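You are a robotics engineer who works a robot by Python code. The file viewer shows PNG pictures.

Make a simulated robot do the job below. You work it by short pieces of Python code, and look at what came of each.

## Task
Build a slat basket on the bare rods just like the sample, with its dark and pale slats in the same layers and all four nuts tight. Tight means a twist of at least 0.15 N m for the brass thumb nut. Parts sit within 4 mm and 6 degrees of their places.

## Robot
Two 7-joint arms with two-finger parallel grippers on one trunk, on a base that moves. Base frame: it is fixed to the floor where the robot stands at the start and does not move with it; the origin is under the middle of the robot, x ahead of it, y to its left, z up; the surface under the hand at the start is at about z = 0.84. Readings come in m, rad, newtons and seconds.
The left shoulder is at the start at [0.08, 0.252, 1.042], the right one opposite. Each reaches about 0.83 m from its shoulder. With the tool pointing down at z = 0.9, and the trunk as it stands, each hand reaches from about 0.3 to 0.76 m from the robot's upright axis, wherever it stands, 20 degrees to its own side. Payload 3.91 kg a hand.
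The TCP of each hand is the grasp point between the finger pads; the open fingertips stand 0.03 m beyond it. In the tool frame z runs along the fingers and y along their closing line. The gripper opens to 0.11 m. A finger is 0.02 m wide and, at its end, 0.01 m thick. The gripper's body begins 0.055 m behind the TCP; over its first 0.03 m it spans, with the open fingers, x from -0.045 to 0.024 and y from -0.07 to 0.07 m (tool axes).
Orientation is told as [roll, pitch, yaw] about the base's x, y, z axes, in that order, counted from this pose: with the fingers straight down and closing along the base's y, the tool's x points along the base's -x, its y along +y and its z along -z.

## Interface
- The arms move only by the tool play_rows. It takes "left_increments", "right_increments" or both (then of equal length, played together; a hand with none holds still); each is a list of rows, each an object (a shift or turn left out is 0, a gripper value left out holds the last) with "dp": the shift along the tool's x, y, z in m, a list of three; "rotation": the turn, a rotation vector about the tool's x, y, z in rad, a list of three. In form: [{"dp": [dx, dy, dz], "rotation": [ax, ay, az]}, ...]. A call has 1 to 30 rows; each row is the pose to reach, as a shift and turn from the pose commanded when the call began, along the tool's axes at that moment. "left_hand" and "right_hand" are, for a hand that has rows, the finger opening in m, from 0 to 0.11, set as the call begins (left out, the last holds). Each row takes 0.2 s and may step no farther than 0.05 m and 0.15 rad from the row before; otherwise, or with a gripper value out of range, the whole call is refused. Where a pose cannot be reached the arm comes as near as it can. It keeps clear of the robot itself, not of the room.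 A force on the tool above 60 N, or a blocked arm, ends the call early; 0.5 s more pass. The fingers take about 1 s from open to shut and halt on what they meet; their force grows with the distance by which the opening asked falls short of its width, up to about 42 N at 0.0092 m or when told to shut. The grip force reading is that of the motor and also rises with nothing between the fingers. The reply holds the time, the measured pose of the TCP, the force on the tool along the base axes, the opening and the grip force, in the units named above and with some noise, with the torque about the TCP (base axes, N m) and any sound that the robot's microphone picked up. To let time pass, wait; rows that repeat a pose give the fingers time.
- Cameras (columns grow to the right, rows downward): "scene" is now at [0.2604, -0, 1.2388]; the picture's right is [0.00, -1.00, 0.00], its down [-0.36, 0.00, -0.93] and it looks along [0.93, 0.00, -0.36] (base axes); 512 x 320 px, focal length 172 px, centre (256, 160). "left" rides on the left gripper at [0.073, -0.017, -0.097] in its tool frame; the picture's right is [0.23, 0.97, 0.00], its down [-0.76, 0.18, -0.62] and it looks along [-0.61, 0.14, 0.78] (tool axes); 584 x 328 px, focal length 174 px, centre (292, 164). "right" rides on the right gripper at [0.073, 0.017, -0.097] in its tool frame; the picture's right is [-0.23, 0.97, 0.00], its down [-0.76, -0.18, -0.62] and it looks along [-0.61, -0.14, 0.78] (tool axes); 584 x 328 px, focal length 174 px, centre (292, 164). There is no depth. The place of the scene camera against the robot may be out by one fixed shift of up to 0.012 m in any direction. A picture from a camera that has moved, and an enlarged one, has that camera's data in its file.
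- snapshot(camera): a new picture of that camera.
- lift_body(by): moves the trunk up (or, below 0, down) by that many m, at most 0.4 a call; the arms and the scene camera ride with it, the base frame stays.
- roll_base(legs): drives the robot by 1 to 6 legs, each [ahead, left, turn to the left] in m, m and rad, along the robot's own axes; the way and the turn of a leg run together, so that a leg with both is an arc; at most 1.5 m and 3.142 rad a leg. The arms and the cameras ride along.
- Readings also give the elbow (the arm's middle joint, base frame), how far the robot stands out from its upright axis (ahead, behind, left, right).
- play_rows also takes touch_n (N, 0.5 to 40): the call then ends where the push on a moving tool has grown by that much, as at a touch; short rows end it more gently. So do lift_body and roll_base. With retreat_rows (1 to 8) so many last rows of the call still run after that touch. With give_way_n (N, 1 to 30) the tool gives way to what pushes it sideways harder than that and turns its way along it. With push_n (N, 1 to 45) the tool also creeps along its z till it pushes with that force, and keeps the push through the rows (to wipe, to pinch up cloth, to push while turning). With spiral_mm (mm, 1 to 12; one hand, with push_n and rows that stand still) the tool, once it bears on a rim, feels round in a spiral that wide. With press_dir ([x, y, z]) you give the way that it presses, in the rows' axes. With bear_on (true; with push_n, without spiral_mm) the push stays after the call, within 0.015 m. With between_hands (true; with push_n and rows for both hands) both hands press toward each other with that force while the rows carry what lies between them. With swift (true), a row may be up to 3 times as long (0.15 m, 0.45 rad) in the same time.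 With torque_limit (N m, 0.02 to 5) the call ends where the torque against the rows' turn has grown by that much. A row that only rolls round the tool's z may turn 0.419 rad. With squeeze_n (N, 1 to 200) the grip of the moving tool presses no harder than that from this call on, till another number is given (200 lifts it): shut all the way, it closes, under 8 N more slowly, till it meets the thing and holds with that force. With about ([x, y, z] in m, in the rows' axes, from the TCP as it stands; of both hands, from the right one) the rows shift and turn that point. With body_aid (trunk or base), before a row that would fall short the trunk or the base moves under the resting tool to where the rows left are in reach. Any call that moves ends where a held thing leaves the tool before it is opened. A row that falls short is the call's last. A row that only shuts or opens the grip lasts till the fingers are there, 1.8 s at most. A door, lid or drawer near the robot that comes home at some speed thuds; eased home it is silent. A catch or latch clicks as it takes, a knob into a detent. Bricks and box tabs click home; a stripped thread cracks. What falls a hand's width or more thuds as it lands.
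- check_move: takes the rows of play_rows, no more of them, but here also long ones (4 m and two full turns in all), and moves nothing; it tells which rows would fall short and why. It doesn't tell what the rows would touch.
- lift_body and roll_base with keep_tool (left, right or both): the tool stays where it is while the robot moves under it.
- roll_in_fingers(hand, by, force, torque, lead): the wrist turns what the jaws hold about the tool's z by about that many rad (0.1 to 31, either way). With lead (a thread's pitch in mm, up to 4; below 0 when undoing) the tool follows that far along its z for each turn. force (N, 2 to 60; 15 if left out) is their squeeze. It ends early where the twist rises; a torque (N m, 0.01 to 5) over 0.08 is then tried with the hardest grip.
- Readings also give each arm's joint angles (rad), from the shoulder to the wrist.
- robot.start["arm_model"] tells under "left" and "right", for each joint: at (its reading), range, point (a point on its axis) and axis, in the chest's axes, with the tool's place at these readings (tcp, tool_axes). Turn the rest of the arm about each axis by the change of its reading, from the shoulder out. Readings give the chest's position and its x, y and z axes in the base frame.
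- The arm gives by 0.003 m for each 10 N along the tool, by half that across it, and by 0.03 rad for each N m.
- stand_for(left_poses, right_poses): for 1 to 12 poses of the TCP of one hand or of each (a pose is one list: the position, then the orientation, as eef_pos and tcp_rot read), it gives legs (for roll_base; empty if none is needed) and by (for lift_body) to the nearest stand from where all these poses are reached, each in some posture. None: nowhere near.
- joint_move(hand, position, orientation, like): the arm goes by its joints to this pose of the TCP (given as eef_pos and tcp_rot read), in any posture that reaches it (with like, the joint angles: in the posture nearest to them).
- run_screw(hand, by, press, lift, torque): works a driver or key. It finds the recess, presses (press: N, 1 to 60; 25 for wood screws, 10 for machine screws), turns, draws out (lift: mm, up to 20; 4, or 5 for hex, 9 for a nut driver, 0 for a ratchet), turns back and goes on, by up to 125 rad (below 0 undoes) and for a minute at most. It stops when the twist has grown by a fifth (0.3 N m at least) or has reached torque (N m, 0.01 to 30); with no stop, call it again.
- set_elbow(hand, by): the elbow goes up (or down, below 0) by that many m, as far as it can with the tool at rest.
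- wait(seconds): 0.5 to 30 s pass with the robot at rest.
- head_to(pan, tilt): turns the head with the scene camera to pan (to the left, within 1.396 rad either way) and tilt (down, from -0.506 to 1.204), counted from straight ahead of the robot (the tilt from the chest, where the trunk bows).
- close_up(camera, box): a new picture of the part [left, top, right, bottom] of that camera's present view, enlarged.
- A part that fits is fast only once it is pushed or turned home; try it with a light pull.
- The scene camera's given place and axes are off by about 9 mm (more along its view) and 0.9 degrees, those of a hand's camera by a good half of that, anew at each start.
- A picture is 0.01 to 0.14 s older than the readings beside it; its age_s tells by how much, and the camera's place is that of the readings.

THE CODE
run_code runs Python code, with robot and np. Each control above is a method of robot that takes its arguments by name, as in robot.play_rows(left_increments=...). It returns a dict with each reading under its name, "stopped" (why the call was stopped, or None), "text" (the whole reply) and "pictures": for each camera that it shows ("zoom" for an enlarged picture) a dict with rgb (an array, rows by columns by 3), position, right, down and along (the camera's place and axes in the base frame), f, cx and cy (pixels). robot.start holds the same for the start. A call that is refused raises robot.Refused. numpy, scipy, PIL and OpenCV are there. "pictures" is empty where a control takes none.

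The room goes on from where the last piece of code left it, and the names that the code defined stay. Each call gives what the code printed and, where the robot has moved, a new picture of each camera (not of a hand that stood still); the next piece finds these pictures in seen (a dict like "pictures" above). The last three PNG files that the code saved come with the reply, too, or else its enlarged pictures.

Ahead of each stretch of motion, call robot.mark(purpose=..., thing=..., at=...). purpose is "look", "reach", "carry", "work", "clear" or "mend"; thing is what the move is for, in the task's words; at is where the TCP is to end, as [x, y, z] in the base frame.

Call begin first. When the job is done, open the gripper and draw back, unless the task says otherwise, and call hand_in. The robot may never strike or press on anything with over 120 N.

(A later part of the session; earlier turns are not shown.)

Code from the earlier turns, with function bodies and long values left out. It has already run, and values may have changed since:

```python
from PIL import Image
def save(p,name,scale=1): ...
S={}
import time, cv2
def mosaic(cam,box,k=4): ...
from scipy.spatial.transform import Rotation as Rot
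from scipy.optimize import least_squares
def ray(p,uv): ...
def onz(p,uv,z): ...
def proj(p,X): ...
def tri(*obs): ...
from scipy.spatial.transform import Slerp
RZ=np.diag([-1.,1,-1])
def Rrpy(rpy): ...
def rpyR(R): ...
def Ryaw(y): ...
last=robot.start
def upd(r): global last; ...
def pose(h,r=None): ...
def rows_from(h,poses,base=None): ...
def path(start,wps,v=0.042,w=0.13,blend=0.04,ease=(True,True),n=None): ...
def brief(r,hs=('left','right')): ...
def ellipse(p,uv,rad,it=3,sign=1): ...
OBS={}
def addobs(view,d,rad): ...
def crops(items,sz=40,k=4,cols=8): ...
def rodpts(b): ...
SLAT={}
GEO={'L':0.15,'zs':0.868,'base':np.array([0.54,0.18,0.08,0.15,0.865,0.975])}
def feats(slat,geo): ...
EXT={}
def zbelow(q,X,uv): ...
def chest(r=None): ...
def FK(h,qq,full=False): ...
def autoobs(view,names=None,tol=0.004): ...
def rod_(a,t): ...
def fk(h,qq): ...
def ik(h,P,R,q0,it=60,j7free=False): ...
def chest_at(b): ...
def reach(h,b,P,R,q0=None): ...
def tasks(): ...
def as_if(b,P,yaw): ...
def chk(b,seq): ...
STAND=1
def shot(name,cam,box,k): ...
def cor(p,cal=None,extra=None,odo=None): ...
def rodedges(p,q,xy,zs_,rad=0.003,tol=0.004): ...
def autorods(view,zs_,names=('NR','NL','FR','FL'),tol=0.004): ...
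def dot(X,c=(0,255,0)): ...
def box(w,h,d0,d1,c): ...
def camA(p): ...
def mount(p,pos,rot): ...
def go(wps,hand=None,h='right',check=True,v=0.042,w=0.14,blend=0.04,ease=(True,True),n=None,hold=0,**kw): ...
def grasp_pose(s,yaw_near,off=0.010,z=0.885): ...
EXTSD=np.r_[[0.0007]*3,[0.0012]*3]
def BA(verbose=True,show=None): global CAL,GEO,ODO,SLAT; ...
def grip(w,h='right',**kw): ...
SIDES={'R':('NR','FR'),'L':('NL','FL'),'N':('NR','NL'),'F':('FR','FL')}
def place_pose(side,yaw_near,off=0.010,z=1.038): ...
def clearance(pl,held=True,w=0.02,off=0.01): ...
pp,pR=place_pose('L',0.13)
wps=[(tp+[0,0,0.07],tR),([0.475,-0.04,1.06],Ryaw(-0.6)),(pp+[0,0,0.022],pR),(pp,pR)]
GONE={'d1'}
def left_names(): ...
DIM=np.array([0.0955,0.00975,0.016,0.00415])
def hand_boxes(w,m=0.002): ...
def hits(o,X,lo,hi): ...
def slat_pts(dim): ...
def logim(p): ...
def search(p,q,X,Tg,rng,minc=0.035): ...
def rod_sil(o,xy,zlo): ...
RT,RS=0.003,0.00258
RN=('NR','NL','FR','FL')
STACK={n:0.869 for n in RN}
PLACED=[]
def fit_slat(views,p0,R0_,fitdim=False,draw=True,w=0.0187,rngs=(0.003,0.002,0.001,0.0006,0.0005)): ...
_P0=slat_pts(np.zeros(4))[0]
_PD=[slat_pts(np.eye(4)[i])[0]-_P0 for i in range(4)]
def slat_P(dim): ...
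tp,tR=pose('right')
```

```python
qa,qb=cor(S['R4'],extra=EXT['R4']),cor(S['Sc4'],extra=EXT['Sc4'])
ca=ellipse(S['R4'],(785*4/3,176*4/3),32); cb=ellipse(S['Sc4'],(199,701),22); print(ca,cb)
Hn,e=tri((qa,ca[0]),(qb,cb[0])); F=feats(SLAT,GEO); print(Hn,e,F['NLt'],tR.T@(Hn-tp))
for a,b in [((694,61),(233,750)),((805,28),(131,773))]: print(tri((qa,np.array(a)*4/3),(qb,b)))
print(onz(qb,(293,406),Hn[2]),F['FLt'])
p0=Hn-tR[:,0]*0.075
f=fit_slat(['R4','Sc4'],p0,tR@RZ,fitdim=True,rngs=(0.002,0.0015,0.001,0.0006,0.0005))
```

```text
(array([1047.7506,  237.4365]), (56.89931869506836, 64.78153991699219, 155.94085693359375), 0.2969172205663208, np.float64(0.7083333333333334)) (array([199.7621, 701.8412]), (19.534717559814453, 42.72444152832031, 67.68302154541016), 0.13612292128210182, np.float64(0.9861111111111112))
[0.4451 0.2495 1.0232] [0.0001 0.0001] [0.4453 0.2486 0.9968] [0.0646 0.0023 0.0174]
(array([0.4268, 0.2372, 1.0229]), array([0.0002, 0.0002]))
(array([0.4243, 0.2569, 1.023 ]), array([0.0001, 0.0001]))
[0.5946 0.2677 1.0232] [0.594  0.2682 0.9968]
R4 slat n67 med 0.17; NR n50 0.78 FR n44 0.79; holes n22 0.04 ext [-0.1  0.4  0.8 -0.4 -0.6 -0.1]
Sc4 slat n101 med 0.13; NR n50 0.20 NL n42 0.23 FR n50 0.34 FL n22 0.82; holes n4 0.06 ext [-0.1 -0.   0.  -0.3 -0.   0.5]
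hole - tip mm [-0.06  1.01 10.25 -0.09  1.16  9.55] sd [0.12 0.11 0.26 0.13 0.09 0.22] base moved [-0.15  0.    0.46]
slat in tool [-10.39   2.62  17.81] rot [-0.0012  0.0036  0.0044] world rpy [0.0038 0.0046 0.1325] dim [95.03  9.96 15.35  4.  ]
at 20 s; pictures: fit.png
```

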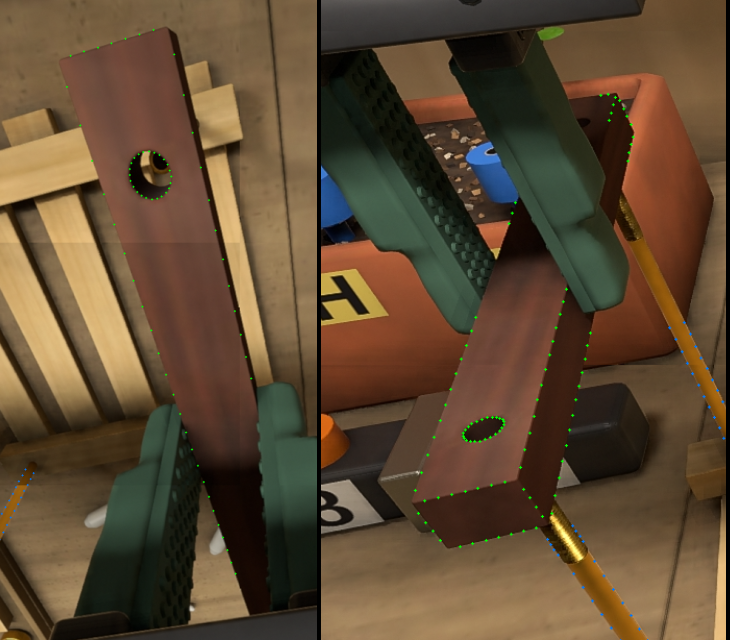

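```python
DIM=np.array([0.095,0.00997,0.0155,0.004])
q=f['qs'][0]; A=np.stack([q['right'],q['down'],q['along']],1)
Rt=f['R']@RZ; print('cam rel. slat',Rt.T@(q['position']-f['p']), 'mount by readings',mount(S['R4'],last['right_eef_pos'],last['right_tcp_rot']))
def correction(f):
    """shift, and turn about the slat's middle, that put both holes over their rods and level the slat"""
    e=f['e']; ey=f['R'][:,1]; d=-e.mean(0); d[2]=0
    dyaw=-((e[1]-e[0])@ey)/0.15; rv=np.cross(f['R'][:,2],[0,0,1])+[0,0,dyaw]
    return d,rv,e[:,2].mean()
def corrected(f,dz):
    tp,tR=pose('right'); d,rv,gap=correction(f); Q=Rot.from_rotvec(rv).as_matrix(); c=f['p']-f['R'][:,2]*DIM[2]
    return c+d+Q@(tp-c)+[0,0,dz],Q@tR
d,rv,gap=correction(f); print(d,rv,gap)
robot.mark(purpose='work',thing='dark slat onto the left rods',at=[0.51,0.256,0.902])
ps=[corrected(f,-z) for z in (0.002,0.005,0.009,0.013,0.017,0.022,0.027)]
r=upd(robot.play_rows(right_increments=rows_from('right',ps),touch_n=4)); brief(r,('right',))
z=robot.close_up(camera='scene',box=[90,110,218,230])['pictures']['zoom']; save(z,'a.png',2)
z=robot.close_up(camera='right',box=[215,25,312,80])['pictures']['zoom']; save(z,'b.png')
```

```text
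cam rel. slat [ 0.086   0.0192 -0.1157] mount by readings (array([ 0.0739,  0.0193, -0.0962]), array([-0.4801, -0.6016,  1.7238]))
[ 0.0001 -0.0011  0.    ] [-0.0032 -0.0051 -0.001 ] 0.00990074309151423
t 22.0 stopped: None
  right pos [0.511, 0.2545, 1.0132] rot [0.005, -0.007, 0.129] F [-0.1, 0.1, -0.7] M [0.01, 0.05, -0.02] w 0.0187 gf 42.0 q [2.485, 0.18, -1.539, 1.328, -1.285, 1.728, -1.733]
  | right joints allow a turn about the tool's z of: [5.061, -1.222]
  chest [0.0606, 0.1018, 1.0495] base [0.0015, 0.0808, 0.361]
at 22 s; pictures: scene, right, a.png, b.png
```

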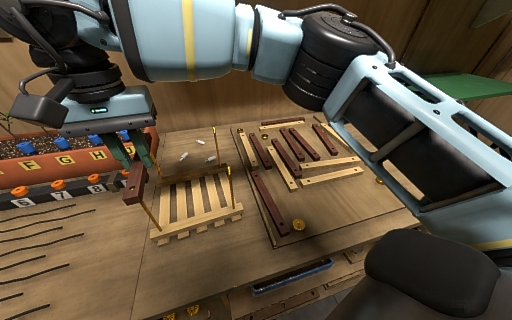

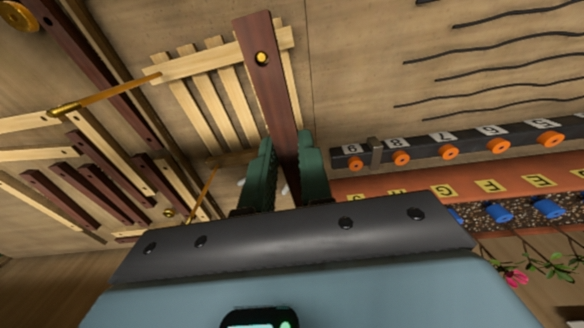

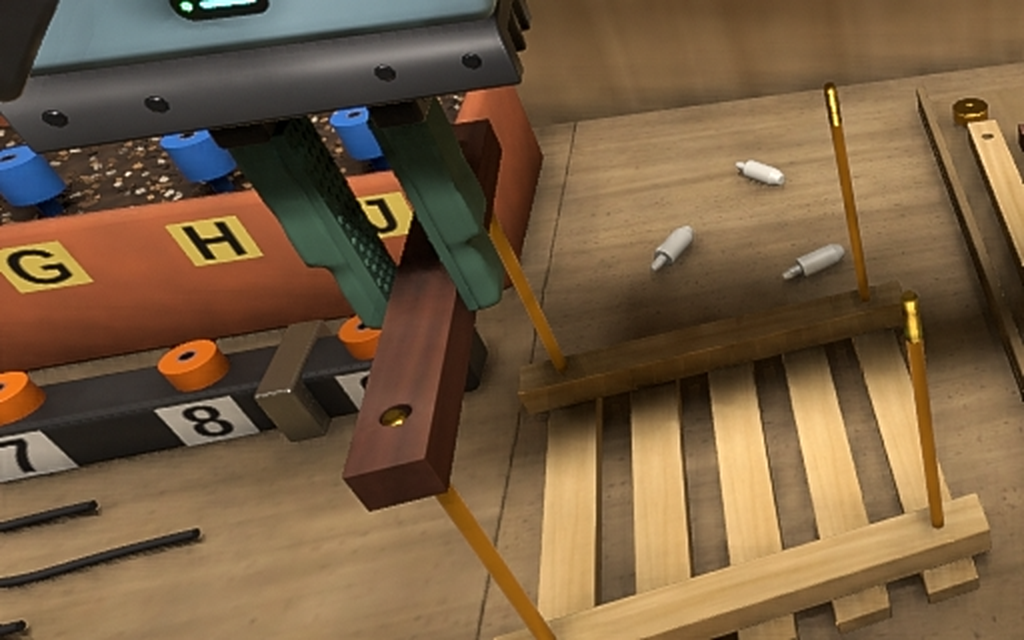

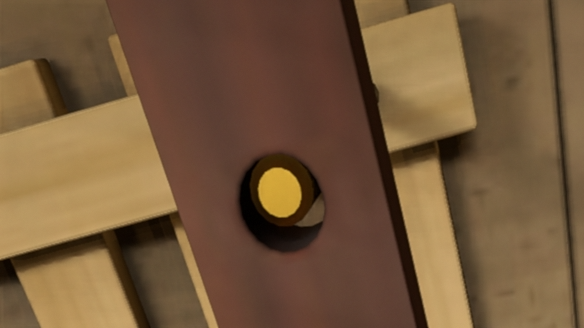

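```python
# true tool pose from the hand camera's place (steadier than the TCP reading)
q=f['qs'][0]; A=np.stack([q['right'],q['down'],q['along']],1); Rt=f['R']@RZ
tR_cam=camA(S['R4'])
MR=Rot.from_rotvec([-0.478,-0.604,1.7253]).as_matrix()   # told camera axes in the tool's frame
MP=np.array([0.0755,0.0192,-0.098])                      # true camera place in the tool's frame
def truetool(p):
    p=dict(p); p.setdefault('cam','right'); p.setdefault('head',0); p.setdefault('stand',STAND)
    R=camA(p)@MR.T; return cor(p)['position']-R@MP,R
def tt(): return truetool(robot.snapshot(camera='right')['pictures']['right'])
a=truetool(S['R4']); print(a[0],rpyR(a[1])); a=tt(); print(a[0],rpyR(a[1]))
tp,tR=pose('right')
r=go([(tp+[-0.0005,0,-0.114],Ryaw(0.129))],v=0.012,touch_n=4,ease=(True,False))
a=tt(); print(a[0],rpyR(a[1]))
z=robot.close_up(camera='scene',box=[90,130,250,260])['pictures']['zoom']; save(z,'a.png',2)
```

```text
[0.5095 0.2577 1.0398] [0.007  0.0008 0.1304]
[0.5115 0.2567 1.0136] [ 0.003  -0.0069  0.1295]
t 27.5 stopped: stopped in row 11 (right hand): the force on the tool changed by as much as was asked; the commanded pose now lies on the row's line, as far along as the tool got
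  right pos [0.5083, 0.255, 0.9017] rot [-0.002, -0.002, 0.129] F [0.6, 0.0, 0.2] M [0.01, -0.08, -0.03] w 0.0187 gf 42.0 q [2.314, 0.215, -1.623, 1.456, -1.419, 1.571, -1.672]
  | right joints allow a turn about the tool's z of: [5.061, -1.222]
  | stopped in row 11 (right hand): the force on the tool changed by as much as was asked; the commanded pose now lies on the row's line, as far along as the tool got
  chest [0.0606, 0.1017, 1.0495] base [0.0015, 0.0808, 0.361]
[0.5083 0.2557 0.9023] [-0.003  -0.0024  0.1308]
at 28 s; pictures: scene, right, a.png
```

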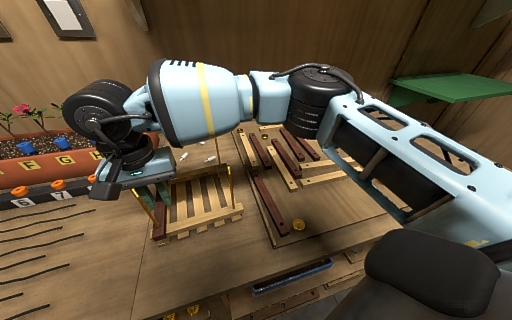

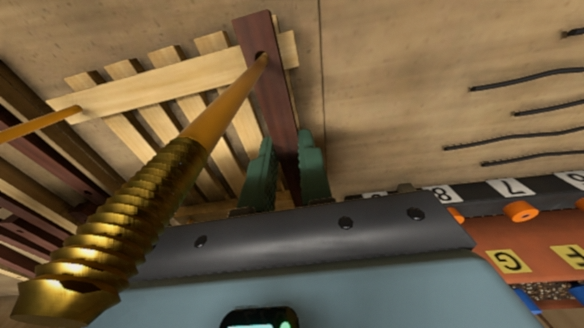

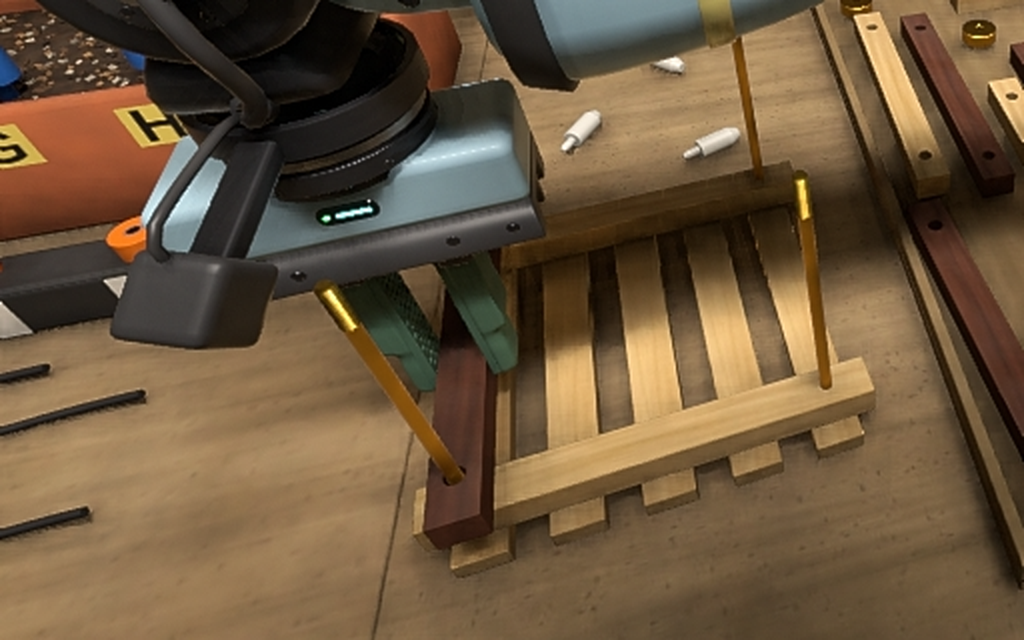

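```python
CMD={'R':Rot.from_matrix([Ryaw(0.129),tt()[1]]).mean([0.7,0.3]).as_matrix()}
def cur(): return tt()[0],CMD['R']
def play(pl,base,hand=None,check=True,alpha=0.25,**kw):
    rows=rows_from('right',pl,base); assert len(rows)<=30,len(rows)
    for x in rows:
        for k in x: x[k]=[0.0 if abs(c)<1e-9 else c for c in x[k]]
    if check:
        t=robot.check_move(right_increments=rows)['text']
        if 'every row is in reach' not in t: raise RuntimeError(t)
    a={} if hand is None else {'right_hand':hand}
    r=upd(robot.play_rows(right_increments=rows,**a,**kw)); p,R=truetool(r['pictures']['right']) if 'right' in r['pictures'] else tt()
    dr=Rot.from_matrix(R@pl[-1][1].T).as_rotvec()
    CMD['R']=Rot.from_rotvec(dr*(alpha if np.linalg.norm(dr)<0.02 else 1)).as_matrix()@pl[-1][1]
    print('t %.1f true'%r['clock'],np.round(p,4),'err mm',np.round((p-pl[-1][0])*1000,1),'mrad',np.round(dr*1000,1),'F',r['right_force'],'M',r['right_moment'],'w',r['right_gripper_width'],'gf',r['right_grasp_force'],'q',np.round(r['right_joint angles'],2),'elb z',r['right_elbow'][2])
    known=('clock','left_','right_','trunk travel','robot x','stands out','chest ','head pan','right joints allow','left joints allow')
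    for l in r['text'].split('\n'):
        if not l.startswith(known): print('  |',l)
    return r
def pnp(view,names=None,tol=0.004):
    o=autoobs(view,names or left_names(),tol=tol); F=feats(SLAT,GEO); ks=list(o)
    def res(x): return np.r_[((proj(cor(S[view],extra=x),np.array([F[k] for k in ks]))-np.array([o[k] for k in ks]))/0.4).ravel(),x/EXTSD]
    x=least_squares(res,np.zeros(6),loss='cauchy',f_scale=2,x_scale=1e-3).x if ks else np.zeros(6); EXT[view]=x
    if ks: print(view,{k:round(float(e),1) for k,e in zip(ks,np.linalg.norm(res(x)[:-6].reshape(-1,2)*0.4,axis=1))},'ext',np.round(x*1000,1))
    return x
NV=[10]
def nm(pre): NV[0]+=1; return pre+str(NV[0])
def reach_slat(s,yaw,opening=0.034,release=True,off=0.010,side=0.0,up=1.05,via=None,thing=''):
    b=cur(); gp,gR=grasp_pose(s,yaw,off); gp=gp+side*gR[:,1]
    mid=via or [(np.r_[gp[:2]+(b[0][:2]-gp[:2])*0.35,up+0.005],Slerp([0,1],Rot.from_matrix([b[1],gR]))(0.65).as_matrix())]
    wps=[(np.r_[b[0][:2],up+0.01],b[1])]+mid+[(np.r_[gp[:2],0.965],gR),(np.r_[gp[:2],0.912],gR)]
    pl=path(b,wps,w=0.14,v=0.045); c=clearance([b]+pl,held=False,w=opening); print('clear',c); assert c.min()>=2 and c[4:].min()>=8
    if release:
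        k=max(i for i,x in enumerate(pl) if np.linalg.norm(x[0][:2]-b[0][:2])<0.01)
        pl=[b]+pl
    robot.mark(purpose='reach',thing=thing,at=gp.round(3).tolist())
    r=play(pl,b,hand=opening)
    v=nm('R'); shot(v,'right',[73,0,511,246],4); pnp(v)
    Image.fromarray(S[v]['rgb']).resize((876,492),Image.LANCZOS).save('a.png'); return v
PLACED.append((np.r_[place_pose('L',0.13,0)[0][:2],0.8848],place_pose('L',0.13)[1]@RZ)); STACK.update(NL=0.885,FL=0.885)
v=reach_slat('d2',-0.1,thing='dark slat for layer 1')
```

```text
clear [  0.  13.  34.  53.  54.  68.  64.  54.  47.  47.  69. 105. 143. 176. 198. 225. 257. 290. 305. 306.]
Traceback (most recent call last):
  File "code32", line 41, in <module>
    v=reach_slat('d2',-0.1,thing='dark slat for layer 1')
  File "code32", line 32, in reach_slat
    pl=path(b,wps,w=0.14,v=0.045); c=clearance([b]+pl,held=False,w=opening); print('clear',c); assert c.min()>=2 and c[4:].min()>=8
                                                                                                      ^^^^^^^^^^^^^^^^^^^^^^^^^^^^^
AssertionError
at 28 s; pictures: none, as the robot has not moved
```

```python
def reach_slat(s,yaw,opening=0.034,release=True,off=0.010,side=0.0,up=1.05,via=None,thing='',zpre=0.912):
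    b=cur(); gp,gR=grasp_pose(s,yaw,off); gp=gp+side*gR[:,1]
    mid=via or [(np.r_[gp[:2]+(b[0][:2]-gp[:2])*0.35,up+0.005],Slerp([0,1],Rot.from_matrix([b[1],gR]))(0.65).as_matrix())]
    wps=[(np.r_[b[0][:2],up+0.01],b[1])]+mid+[(np.r_[gp[:2],0.975],gR),(np.r_[gp[:2],zpre],gR)]
    pl=path(b,wps,w=0.14,v=0.045); c=clearance([b]+pl,held=False,w=opening); print('clear',c); assert c[1:].min()>=8
    if release: pl=[b]+pl
    robot.mark(purpose='reach',thing=thing,at=gp.round(3).tolist())
    r=play(pl,b,hand=opening)
    v=nm('R'); shot(v,'right',[73,0,511,246],4); pnp(v)
    Image.fromarray(S[v]['rgb']).resize((876,492),Image.LANCZOS).save('a.png'); return v
v=reach_slat('d2',-0.1,thing='dark slat for layer 1')
def tool_in(v):
    q=cor(S[v],extra=EXT[v]); R=Rot.from_rotvec(EXT[v][3:]).as_matrix()@truetool(S[v])[1]; return q['position']-R@MP,R
def slat_in_tool(v,s):
    p,R=tool_in(v); F=feats(SLAT,GEO); return np.array([R.T@(F[s+e]-p) for e in 'ab'])
print(slat_in_tool(v,'d2'),rpyR(tool_in(v)[1]))
```

```text
clear [  0.  13.  34.  53.  54.  68.  64.  54.  47.  48.  71. 107. 146. 178. 202. 231. 264. 296. 306. 306.]
t 32.3 true [ 0.6858 -0.2552  0.9096] err mm [ 0.7 -0.1 -2.4] mrad [-7.3  5.9  4.7] F [0.2, 0.3, 0.5] M [0.0, -0.04, -0.02] w 0.0338 gf 0.1 q [ 2.39  1.23 -1.7   1.34 -1.52  1.68 -2.55] elb z 1.0654
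R11 {'d2a': 0.1, 'd2b': 0.1, 'd6b': 0.1, 'd7b': 0.2, 'p3a': 0.0, 'p3b': 0.1, 'p6a': 0.2} ext [-1.2 -0.8  1.5  0.8 -0.3 -0.4]
[[ 0.0644  0.0016  0.0444]
 [-0.0856  0.0009  0.0437]] [-0.0072  0.0047 -0.1279]
at 32 s; pictures: scene, right, a.png
```

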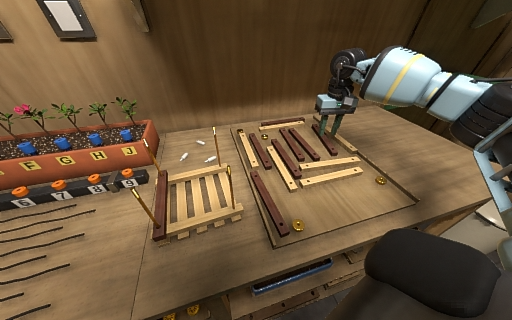

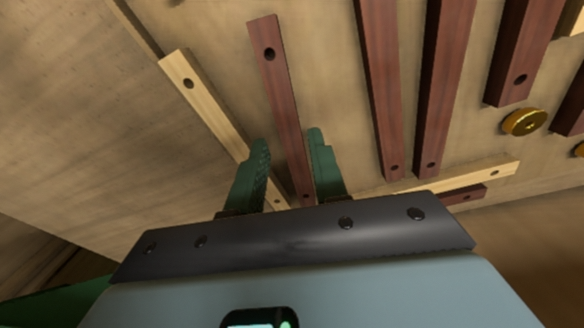

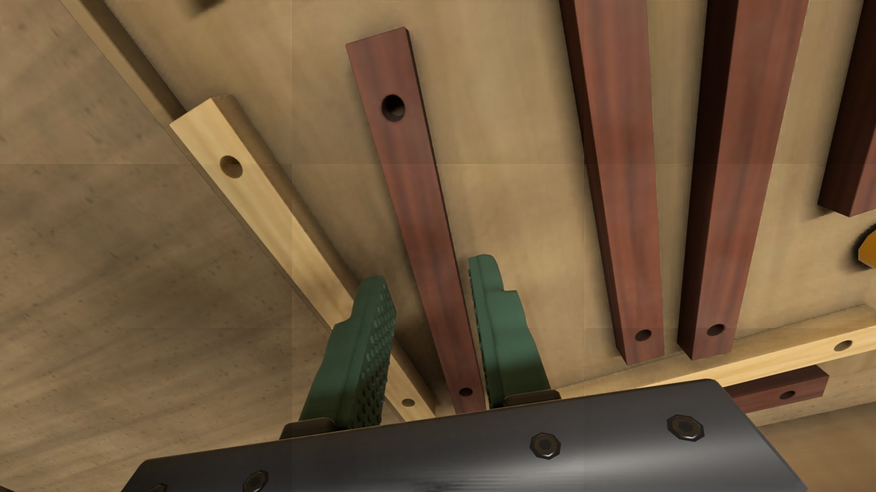

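```python
ZG=0.8845
def descend(v,s,off=0.010,side=0.0,z=None,**kw):
    b=cur(); p,R=tool_in(v); gp,gR=grasp_pose(s,rpyR(R)[2],off,z or ZG); gp=gp+side*gR[:,1]; d=gp-p
    print('to go',np.round(d*1000,1))
    pl=[(b[0]+d*[f,f,g],Slerp([0,1],Rot.from_matrix([b[1],gR]))(f).as_matrix()) for f,g in((0.7,0.2),(1,0.55),(1,0.85),(1,1))]
    return play(pl,b,**kw)
def carry(s,side,yaw,thing,off=0.010,gap=0.005,via=None,up=1.056,layer=1):
    b=cur(); pp,pR=place_pose(side,yaw,off,GEO['base'][5]+gap+0.0335)
    sl=Slerp([0,1],Rot.from_matrix([b[1],pR]))
    mid=via or [(np.r_[b[0][0]+(pp[0]-b[0][0])*0.4,min(b[0][1]+(pp[1]-b[0][1])*0.4,max(b[0][1],-0.06)),up],sl(0.45).as_matrix())]
    wps=[(np.r_[b[0][:2],0.97],b[1])]+mid+[(np.r_[pp[:2],up],pR),(pp,pR)]
    pl=path(b,wps,w=0.14,v=0.045); c=clearance([b]+pl,off=off); print('clear',c); assert c[:-3].min()>=10
    robot.mark(purpose='carry',thing=thing,at=[round(pp[0],3),round(pp[1],3),round(0.9025+0.016*(layer-1),3)])
    r=play([b]+pl,b,hand=0.0); GONE.add(s)
    assert 0.016<r['right_gripper_width']<0.021
    return align(off)
def scene_box():
    q=cor(dict(robot.snapshot(camera='scene')['pictures']['scene'],cam='scene',head=last['robot x, y, heading'][2],stand=STAND)); F=rodpts(GEO['base'])
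    U=proj(q,np.array([F[n+'t']+d for n in RN for d in([0.025,0.025,0.03],[-0.025,0.025,0.03],[-0.025,-0.025,0.03],[0.025,-0.025,0.03],[0,0,-0.1])]))
    return [int(max(U[:,0].min(),0)),int(max(U[:,1].min(),0)),int(U[:,0].max()),int(U[:,1].max())]
def align(off=0.010):
    a,b=nm('R'),nm('S'); shot(a,'right',[73,0,511,246],4); shot(b,'scene',scene_box(),5)
    pnp(a); pnp(b); p,R=tool_in(a); q=cor(S[a],extra=EXT[a])
    X=p+R@[0.075-off,0,0.0175]; best=None
    for dx in(0,-0.002,0.002,-0.004,0.004):
        c,el,e,kf=ellipse(S[a],proj(q,X+R[:,0]*dx),32)
        if 52<el[0]<62 and 58<el[1]<71 and (best is None or e/kf<best[0]): best=(e/kf,c)
    o,d=ray(q,best[1]); Hn=o+d*((X-o)@R[:,2])/(d@R[:,2]); print('hole in tool',np.round(R.T@(Hn-p)*1000,1))
    f=fit_slat([a,b],Hn-R[:,0]*0.075,R@RZ,rngs=(0.002,0.0015,0.001,0.0006,0.0005),tool=(p,R)); f['views']=(a,b); return f
import re
src_patch=True
_fit=fit_slat
def fit_slat(views,p0,R0_,tool=None,**kw):
    global pose
    keep=pose
    if tool is not None: pose=lambda h,r=None: tool
    try: return _fit(views,p0,R0_,**kw)
    finally: pose=keep
r=descend(v,'d2')
f=carry('d2','R',0.13,'dark slat, layer 1 right')
```

```text
to go [  0.5   0.9 -26.6]
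t 33.4 true [ 0.6853 -0.2537  0.8848] err mm [-1.   0.7  1.8] mrad [-6.   5.2  3.7] F [1.5, 0.3, 0.0] M [0.0, 0.0, -0.02] w 0.0338 gf 0.0 q [ 2.34  1.24 -1.7   1.35 -1.52  1.62 -2.54] elb z 1.0568
clear [304. 304. 293. 264. 235. 211. 187. 157. 119.  82.  45.  25.  13.   4.]
t 37.3 true [0.5313 0.1092 1.0361] err mm [2.  0.8 0.9] mrad [-3.8  2.4 -4.4] F [-0.2, 0.1, -0.2] M [0.0, 0.02, 0.01] w 0.0188 gf 42.1 q [ 2.56  0.6  -1.55  1.67 -1.21  1.78 -1.79] elb z 1.1509
R12 {'d3b': 0.1, 'd4a': 0.1, 'd5a': 0.0, 'd5b': 0.1, 'd6a': 0.1, 'd6b': 0.1, 'd7a': 0.1, 'd7b': 0.1, 'p1a': 0.0, 'p2a': 0.0, 'p3b': 0.3, 'p4a': 0.0, 'p5a': 0.0, 'p5b': 0.1, 'p6b': 0.1} ext [ 0.3 -0.7 -0.7  0.4 -0.2  0.6]
S13 {'d3a': 0.0, 'd3b': 0.1, 'd4a': 0.1, 'd4b': 0.0, 'd5b': 0.0, 'd6b': 0.1, 'd7b': 0.1, 'p4a': 0.1, 'p4b': 0.0, 'p5a': 0.1, 'p5b': 0.1, 'p6a': 0.0} ext [ 0.3  0.1 -0.   0.1  0.   0.2]
hole in tool [64.9 -0.1 17.5]
R12 slat n61 med 0.16; FL n38 0.38; holes n15 0.04 ext [ 0.3 -0.7 -0.8  0.3 -0.3  0.5]
S13 slat n100 med 0.11; NR n36 0.13 NL n44 0.39 FR n6 0.89 FL n44 0.60; holes n12 0.05 ext [ 0.2  0.1  0.  -0.2  0.1  0.4]
hole - tip mm [2.91 0.29 4.82 2.88 0.44 5.17] sd [0.17 0.12 0.22 0.16 0.15 0.19] base moved [-0.14  0.06 -0.71]
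slat in tool [-10.37  -0.07  18.13] rot [ 0.021  -0.0049  0.0042] world rpy [ 0.0179 -0.0024  0.1313] dim
at 37 s; pictures: scene, right, fit.png
```

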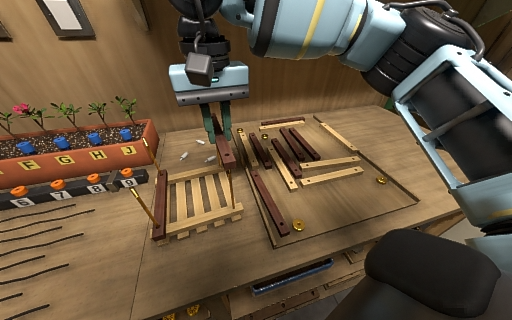

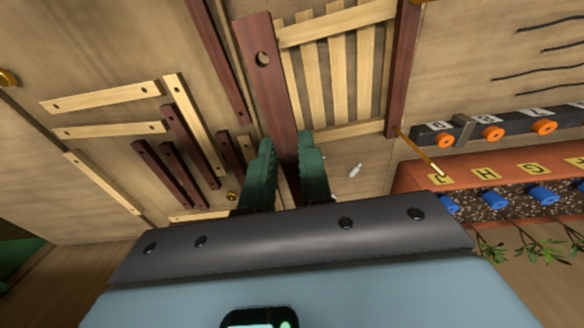

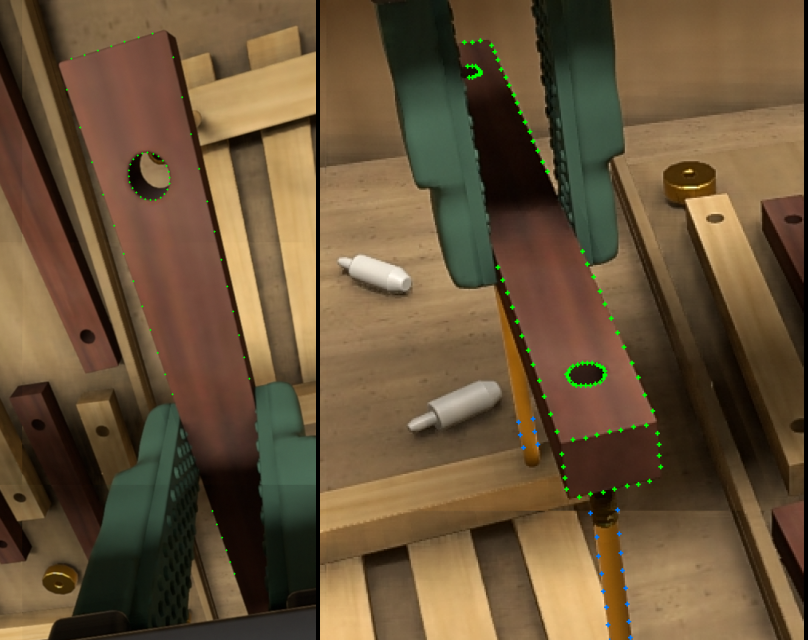

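```python
def thread(f,layer,side,thing,seat=True):
    b=cur(); e=f['e']; ey=f['R'][:,1]; d=-e.mean(0); gap=-d[2]; d[2]=0
    pitch=np.cross(f['R'][:,2],[0,0,1])@ey; dyaw=-((e[1]-e[0])@ey)/0.15
    rv=ey*(pitch if abs(pitch)>0.006 else 0)+[0,0,dyaw]; Q=Rot.from_rotvec(rv).as_matrix(); c=f['p']-f['R'][:,2]*DIM[2]
    p1=c+d+Q@(b[0]-c); R1=Q@b[1]; full=gap+GEO['base'][5]-(GEO['base'][4]+0.016*(layer-1))
    print('correct',np.round(d*1000,1),np.round(rv*1000,1),'gap %.1f full %.1f'%(gap*1000,full*1000))
    robot.mark(purpose='work',thing=thing,at=np.round(p1-[0,0,full],3).tolist())
    zs_=[0.2*gap,0.45*gap,0.75*gap]+[gap+z for z in(0.002,0.006,0.011,0.016)]
    if full-gap<0.055: zs_+=list(np.arange(gap+0.021,full+0.0025,0.005))+[full+0.003]
    r=play([(p1-[0,0,z],R1) for z in zs_],b,touch_n=5,alpha=0.1)
    b2=cur(); done=b[0][2]-b2[0][2]; print('went %.1f of %.1f'%(done*1000,full*1000))
    if r['stopped'] and done<full-0.003: print('EARLY TOUCH'); return False
    if full-gap>=0.055:
        pl=path(b2,[(np.r_[p1[:2]*0.7+b2[0][:2]*0.3,p1[2]-full-0.0008],b2[1])],v=0.02)
        r=play(pl,b2,alpha=0.1); print('went %.1f of %.1f'%((b[0][2]-cur()[0][2])*1000,full*1000))
    pp,pR=place_pose(side,0.13 if side in 'LR' else 1.7,0); top=GEO['base'][4]+0.016*layer
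    PLACED.append((np.r_[pp[:2],top],pR@RZ)); STACK.update({n:top for n in SIDES[side]})
    z=robot.close_up(camera='scene',box=[100,110,270,255])['pictures']['zoom']; save(z,'b.png'); return True
ok=thread(f,1,'R','dark slat onto the right rods')
```

```text
correct [-2.9 -0.4  0. ] [ 0.   0.  -1.1] gap 5.0 full 133.0
t 39.0 true [0.5292 0.108  1.0152] err mm [ 0.8 -0.8  0.1] mrad [-2.7  1.9  0.7] F [-0.2, -0.4, 0.2] M [0.01, 0.01, 0.02] w 0.0188 gf 42.0 q [ 2.53  0.61 -1.57  1.71 -1.23  1.74 -1.78] elb z 1.1452
went 20.9 of 133.0
t 41.2 true [0.5274 0.1105 0.9026] err mm [-1.2  1.9  0.3] mrad [-3.2  1.6 -1. ] F [0.3, -1.0, 0.4] M [-0.03, -0.03, 0.01] w 0.0188 gf 41.9 q [ 2.38  0.65 -1.67  1.84 -1.4   1.56 -1.73] elb z 1.0893
went 133.5 of 133.0
at 41 s; pictures: scene, right, b.png
```

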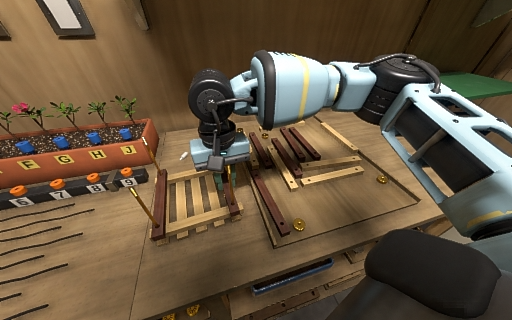

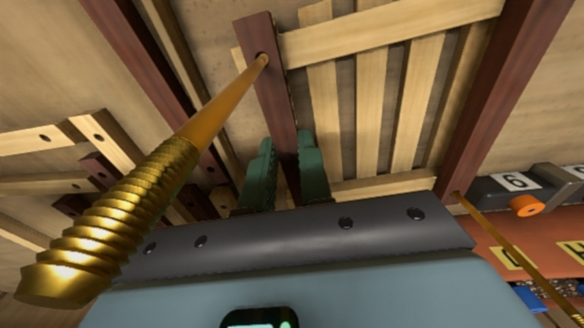

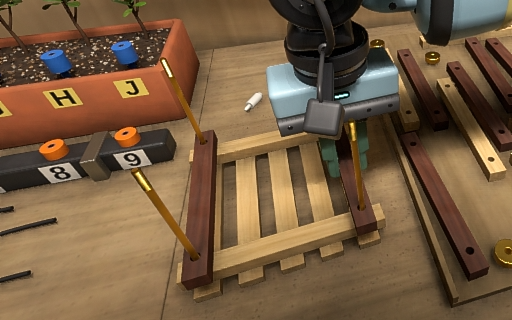

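```python
v=reach_slat('p1',-1.5,thing='pale slat for layer 2'); print(slat_in_tool(v,'p1'))
```

```text
clear [  3.  15.  34.  53.  54.  59.  62.  67.  79.  97. 117. 138. 158. 158. 160. 167. 169. 165. 164.]
t 45.8 true [ 0.506  -0.1702  0.9122] err mm [-3.6 -3.   0.2] mrad [ 3.   1.4 -5.3] F [0.2, -0.4, 0.7] M [-0.02, -0.02, 0.01] w 0.0336 gf 0.1 q [ 2.53  1.5  -1.75  2.18 -1.44  1.71 -0.58] elb z 1.0518
R14 {'d6a': 0.0, 'd7a': 0.1, 'p1a': 0.1, 'p1b': 0.0, 'p2a': 0.1} ext [-0.1 -0.  -1.6  0.1  0.2 -0.1]
[[ 0.0676  0.0036  0.0438]
 [-0.0824  0.0044  0.0433]]
at 46 s; pictures: scene, right, a.png
```

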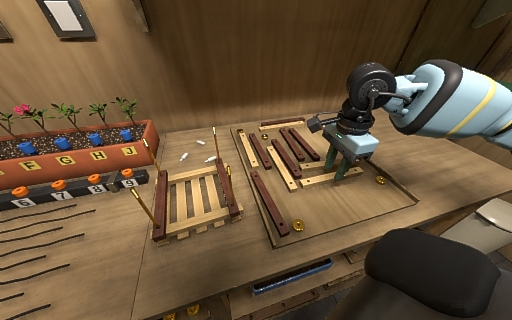

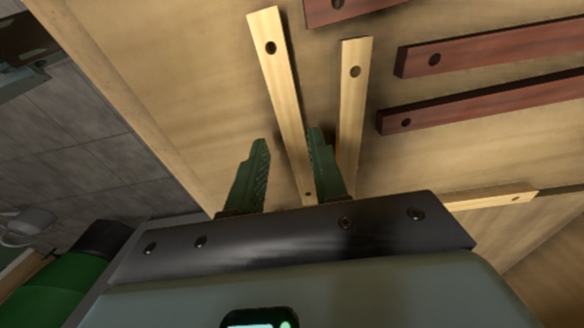

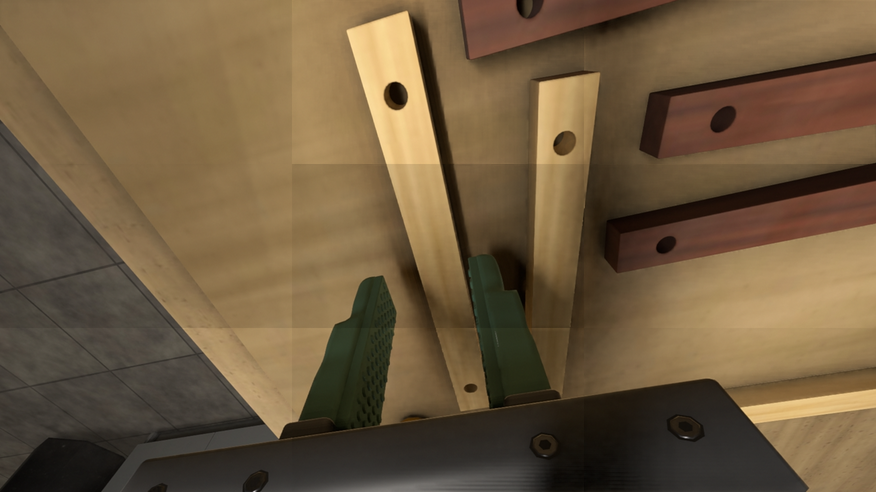

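```python
r=descend(v,'p1',z=0.884)
f=carry('p1','F',-1.44,'pale slat, layer 2 far',layer=2,via=[([0.545,-0.09,1.056],Ryaw(-1.47))])
```

```text
to go [  3.7   3.  -26.5]
t 46.9 true [ 0.511  -0.1677  0.8823] err mm [ 1.3 -0.5 -3.4] mrad [ 5.7  0.2 -4.7] F [0.1, -0.1, 1.3] M [0.02, -0.04, 0.02] w 0.0336 gf 0.0 q [ 2.47  1.49 -1.78  2.17 -1.49  1.64 -0.58] elb z 1.0513
clear [165. 165. 167. 156. 133. 108.  83.  55.  43.  30.  26.  24.  13.   4.]
t 50.6 true [0.6023 0.2055 1.0369] err mm [-0.1  1.8  1.6] mrad [-4.  -0.9  0.6] F [0.2, 0.3, -0.2] M [-0.01, -0.02, -0.01] w 0.0187 gf 42.2 q [ 2.54  0.23 -1.65  1.06 -1.25  1.76 -0.49] elb z 1.1589
R15 {'d3a': 0.1, 'd4b': 0.0, 'p4b': 0.1} ext [ 0.2 -0.5  0.2 -0.6 -0.5 -0. ]
S16 {'d3a': 0.0, 'd3b': 0.0, 'd4a': 0.0, 'd4b': 0.0, 'd5b': 0.1, 'd6b': 0.1, 'd7b': 0.2, 'p4a': 0.0, 'p4b': 0.0, 'p5a': 0.0, 'p5b': 0.1, 'p6a': 0.1} ext [ 0.3  0.1 -0.   0.  -0.   0.2]
hole in tool [65.2  0.1 17.5]
R15 slat n60 med 0.17; NR n34 0.35 NL n44 0.83; holes n3 0.09 ext [ 0.3 -0.9  0.5  0.7 -0.1 -0. ]
S16 slat n150 med 0.19; NR n44 0.53 NL n44 0.48 FR n44 0.53 FL n44 0.69; holes n12 0.04 ext [ 0.3 -0.1 -0.3  0.4 -0.5  0.2]
hole - tip mm [0.24 0.78 6.96 0.26 0.8  8.01] sd [0.14 0.06 0.24 0.15 0.07 0.2 ] base moved [-0.02  0.32 -2.49]
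slat in tool [-10.08  -0.2   17.45] rot [ 0.0157 -0.0023 -0.0028] world rpy [ 0.0166 -0.007  -1.4421] dim
at 51 s; pictures: scene, right, fit.png
```

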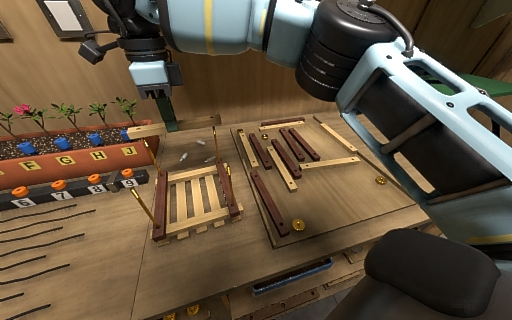

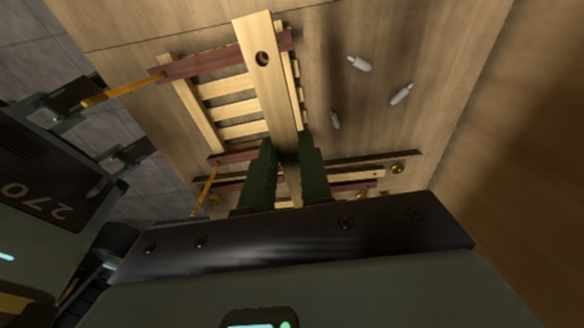

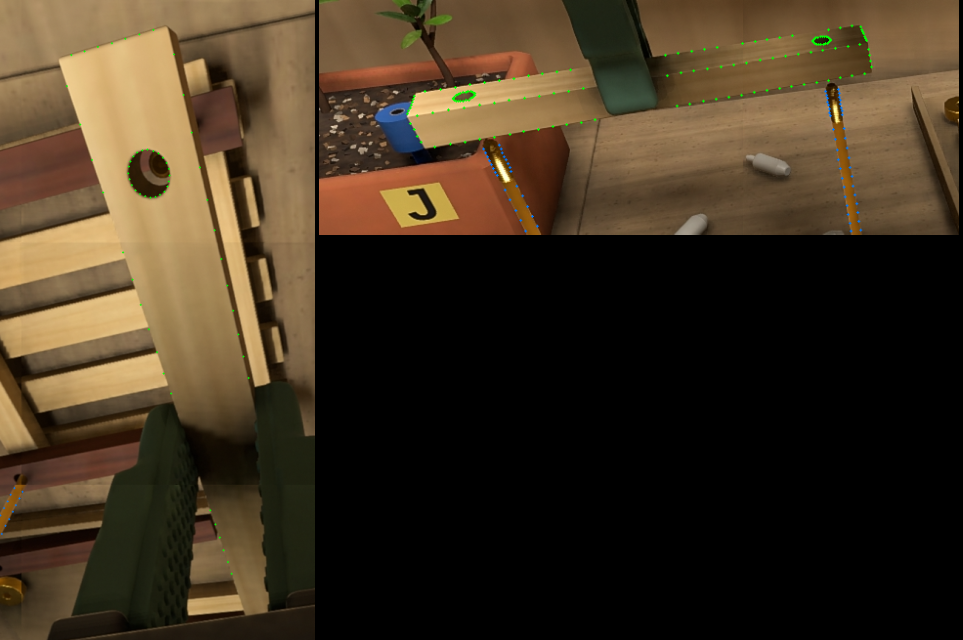

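```python
GEO['base'][:3]=0.5*(GEO['base'][:3]+f['b'][:3])
ok=thread(f,2,'F','pale slat onto the far rods')
if ok:
    v=reach_slat('p2',-1.5,thing='pale slat for layer 2'); print(slat_in_tool(v,'p2'))
```

```text
correct [-0.2 -0.8  0. ] [ 6.9  0.9 -0.2] gap 7.5 full 119.5
t 52.5 true [0.602  0.2033 1.0151] err mm [-0.1 -1.2  1.6] mrad [-2.5 -3.   1.1] F [0.0, 0.7, -0.9] M [-0.03, 0.0, -0.01] w 0.0187 gf 42.3 q [ 2.51  0.26 -1.66  1.12 -1.27  1.72 -0.47] elb z 1.1481
went 21.8 of 119.5
t 54.4 true [0.6029 0.2046 0.9169] err mm [0.8 0.4 0.2] mrad [-1.7 -2.5  1.4] F [-1.5, 0.4, 2.4] M [-0.05, 0.05, 0.0] w 0.0187 gf 42.0 q [ 2.37  0.3  -1.71  1.24 -1.36  1.56 -0.42] elb z 1.1015
went 120.0 of 119.5
clear [ 15.  29.  40.  54.  42.  31.  31.  52.  92. 135. 163. 170. 186. 206. 205. 205.]
t 58.4 true [ 0.5605 -0.1915  0.9093] err mm [-0.9 -0.  -2.7] mrad [ 1.3 -0.1  2.3] F [-0.2, 0.3, 0.2] M [0.01, 0.0, 0.03] w 0.0338 gf 0.0 q [ 2.49  1.44 -1.75  1.96 -1.47  1.7  -0.66] elb z 1.0569
R17 {'d6a': 0.1, 'd7a': 0.2, 'p2a': 0.2, 'p2b': 0.3, 'p3b': 0.3} ext [ 0.1 -0.4  0.1 -0.2  0.4  0.1]
[[ 0.0654  0.0011  0.0425]
 [-0.0846  0.0007  0.0423]]
at 58 s; pictures: scene, right, b.png, a.png
```

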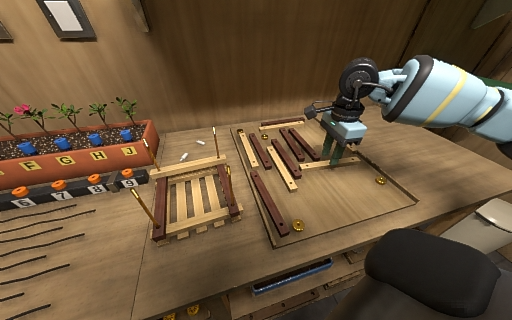

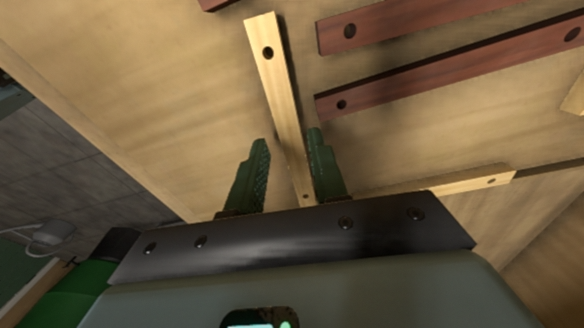

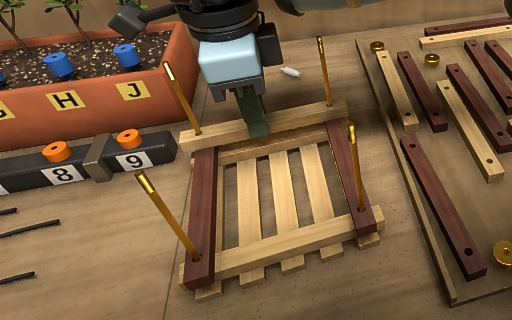

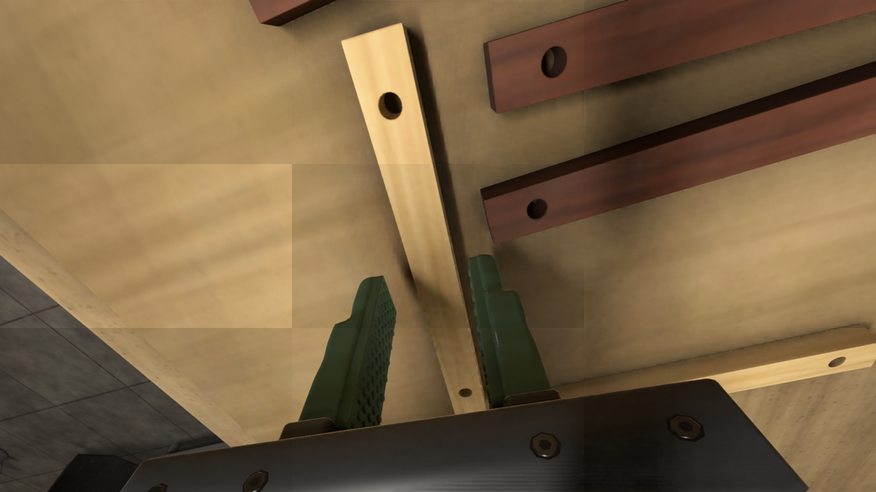

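```python
r=descend(v,'p2',side=-0.002)
f=carry('p2','N',-1.44,'pale slat, layer 2 near',layer=2,via=[([0.52,-0.10,1.056],Ryaw(-1.52))])
```

```text
to go [ -1.1   0.5 -24.9]
t 59.5 true [ 0.5604 -0.1918  0.8848] err mm [ 1.  -0.8  0.3] mrad [ 0.2 -1.3  1.9] F [0.6, -0.1, 0.0] M [0.03, 0.01, 0.01] w 0.0338 gf 0.1 q [ 2.44  1.45 -1.77  1.97 -1.5   1.64 -0.66] elb z 1.0514
clear [205. 205. 206. 182. 147. 109.  67.  32.  26.  25.  25.  24.  13.   4.]
t 63.2 true [0.4545 0.1864 1.0365] err mm [0.8 2.  1.2] mrad [-0.2  1.8 -3.9] F [-0.3, -0.7, 0.0] M [-0.03, 0.02, 0.0] w 0.0184 gf 42.1 q [ 2.66  0.38 -1.62  1.69 -1.09  1.65 -0.02] elb z 1.184
R18 {'d3b': 0.1, 'd4a': 0.2, 'd8a': 0.2, 'p4a': 0.0, 'p4b': 0.1, 'p5b': 0.2, 'p6a': 0.0} ext [ 0.3 -0.3  0.5 -0.8 -0.   0.9]
S19 {'d3a': 0.0, 'd3b': 0.1, 'd4a': 0.1, 'd4b': 0.0, 'd5b': 0.1, 'd6b': 0.1, 'd7b': 0.0, 'p4a': 0.1, 'p4b': 0.1, 'p5a': 0.1, 'p5b': 0.1, 'p6a': 0.1} ext [ 0.2  0.1  0.   0.  -0.1  0.2]
hole in tool [65.5 -0.  17.5]
R18 slat n63 med 0.15; FR n32 0.70; holes n7 0.12 ext [ 0.5 -0.1  0.7 -0.8  0.3  0.2]
S19 slat n153 med 0.13; NR n42 0.34 NL n40 0.58 FR n34 0.33; holes n12 0.05 ext [ 0.   0.1  0.3  0.1 -0.   0.5]
hole - tip mm [1.26 1.47 6.26 0.94 1.44 6.85] sd [0.15 0.08 0.32 0.12 0.07 0.27] base moved [-0.02  0.42 -3.26]
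slat in tool [-9.42 -0.13 18.2 ] rot [ 0.0124 -0.0032 -0.0024] world rpy [ 0.0106 -0.004  -1.4464] dim
at 63 s; pictures: scene, right, fit.png
```

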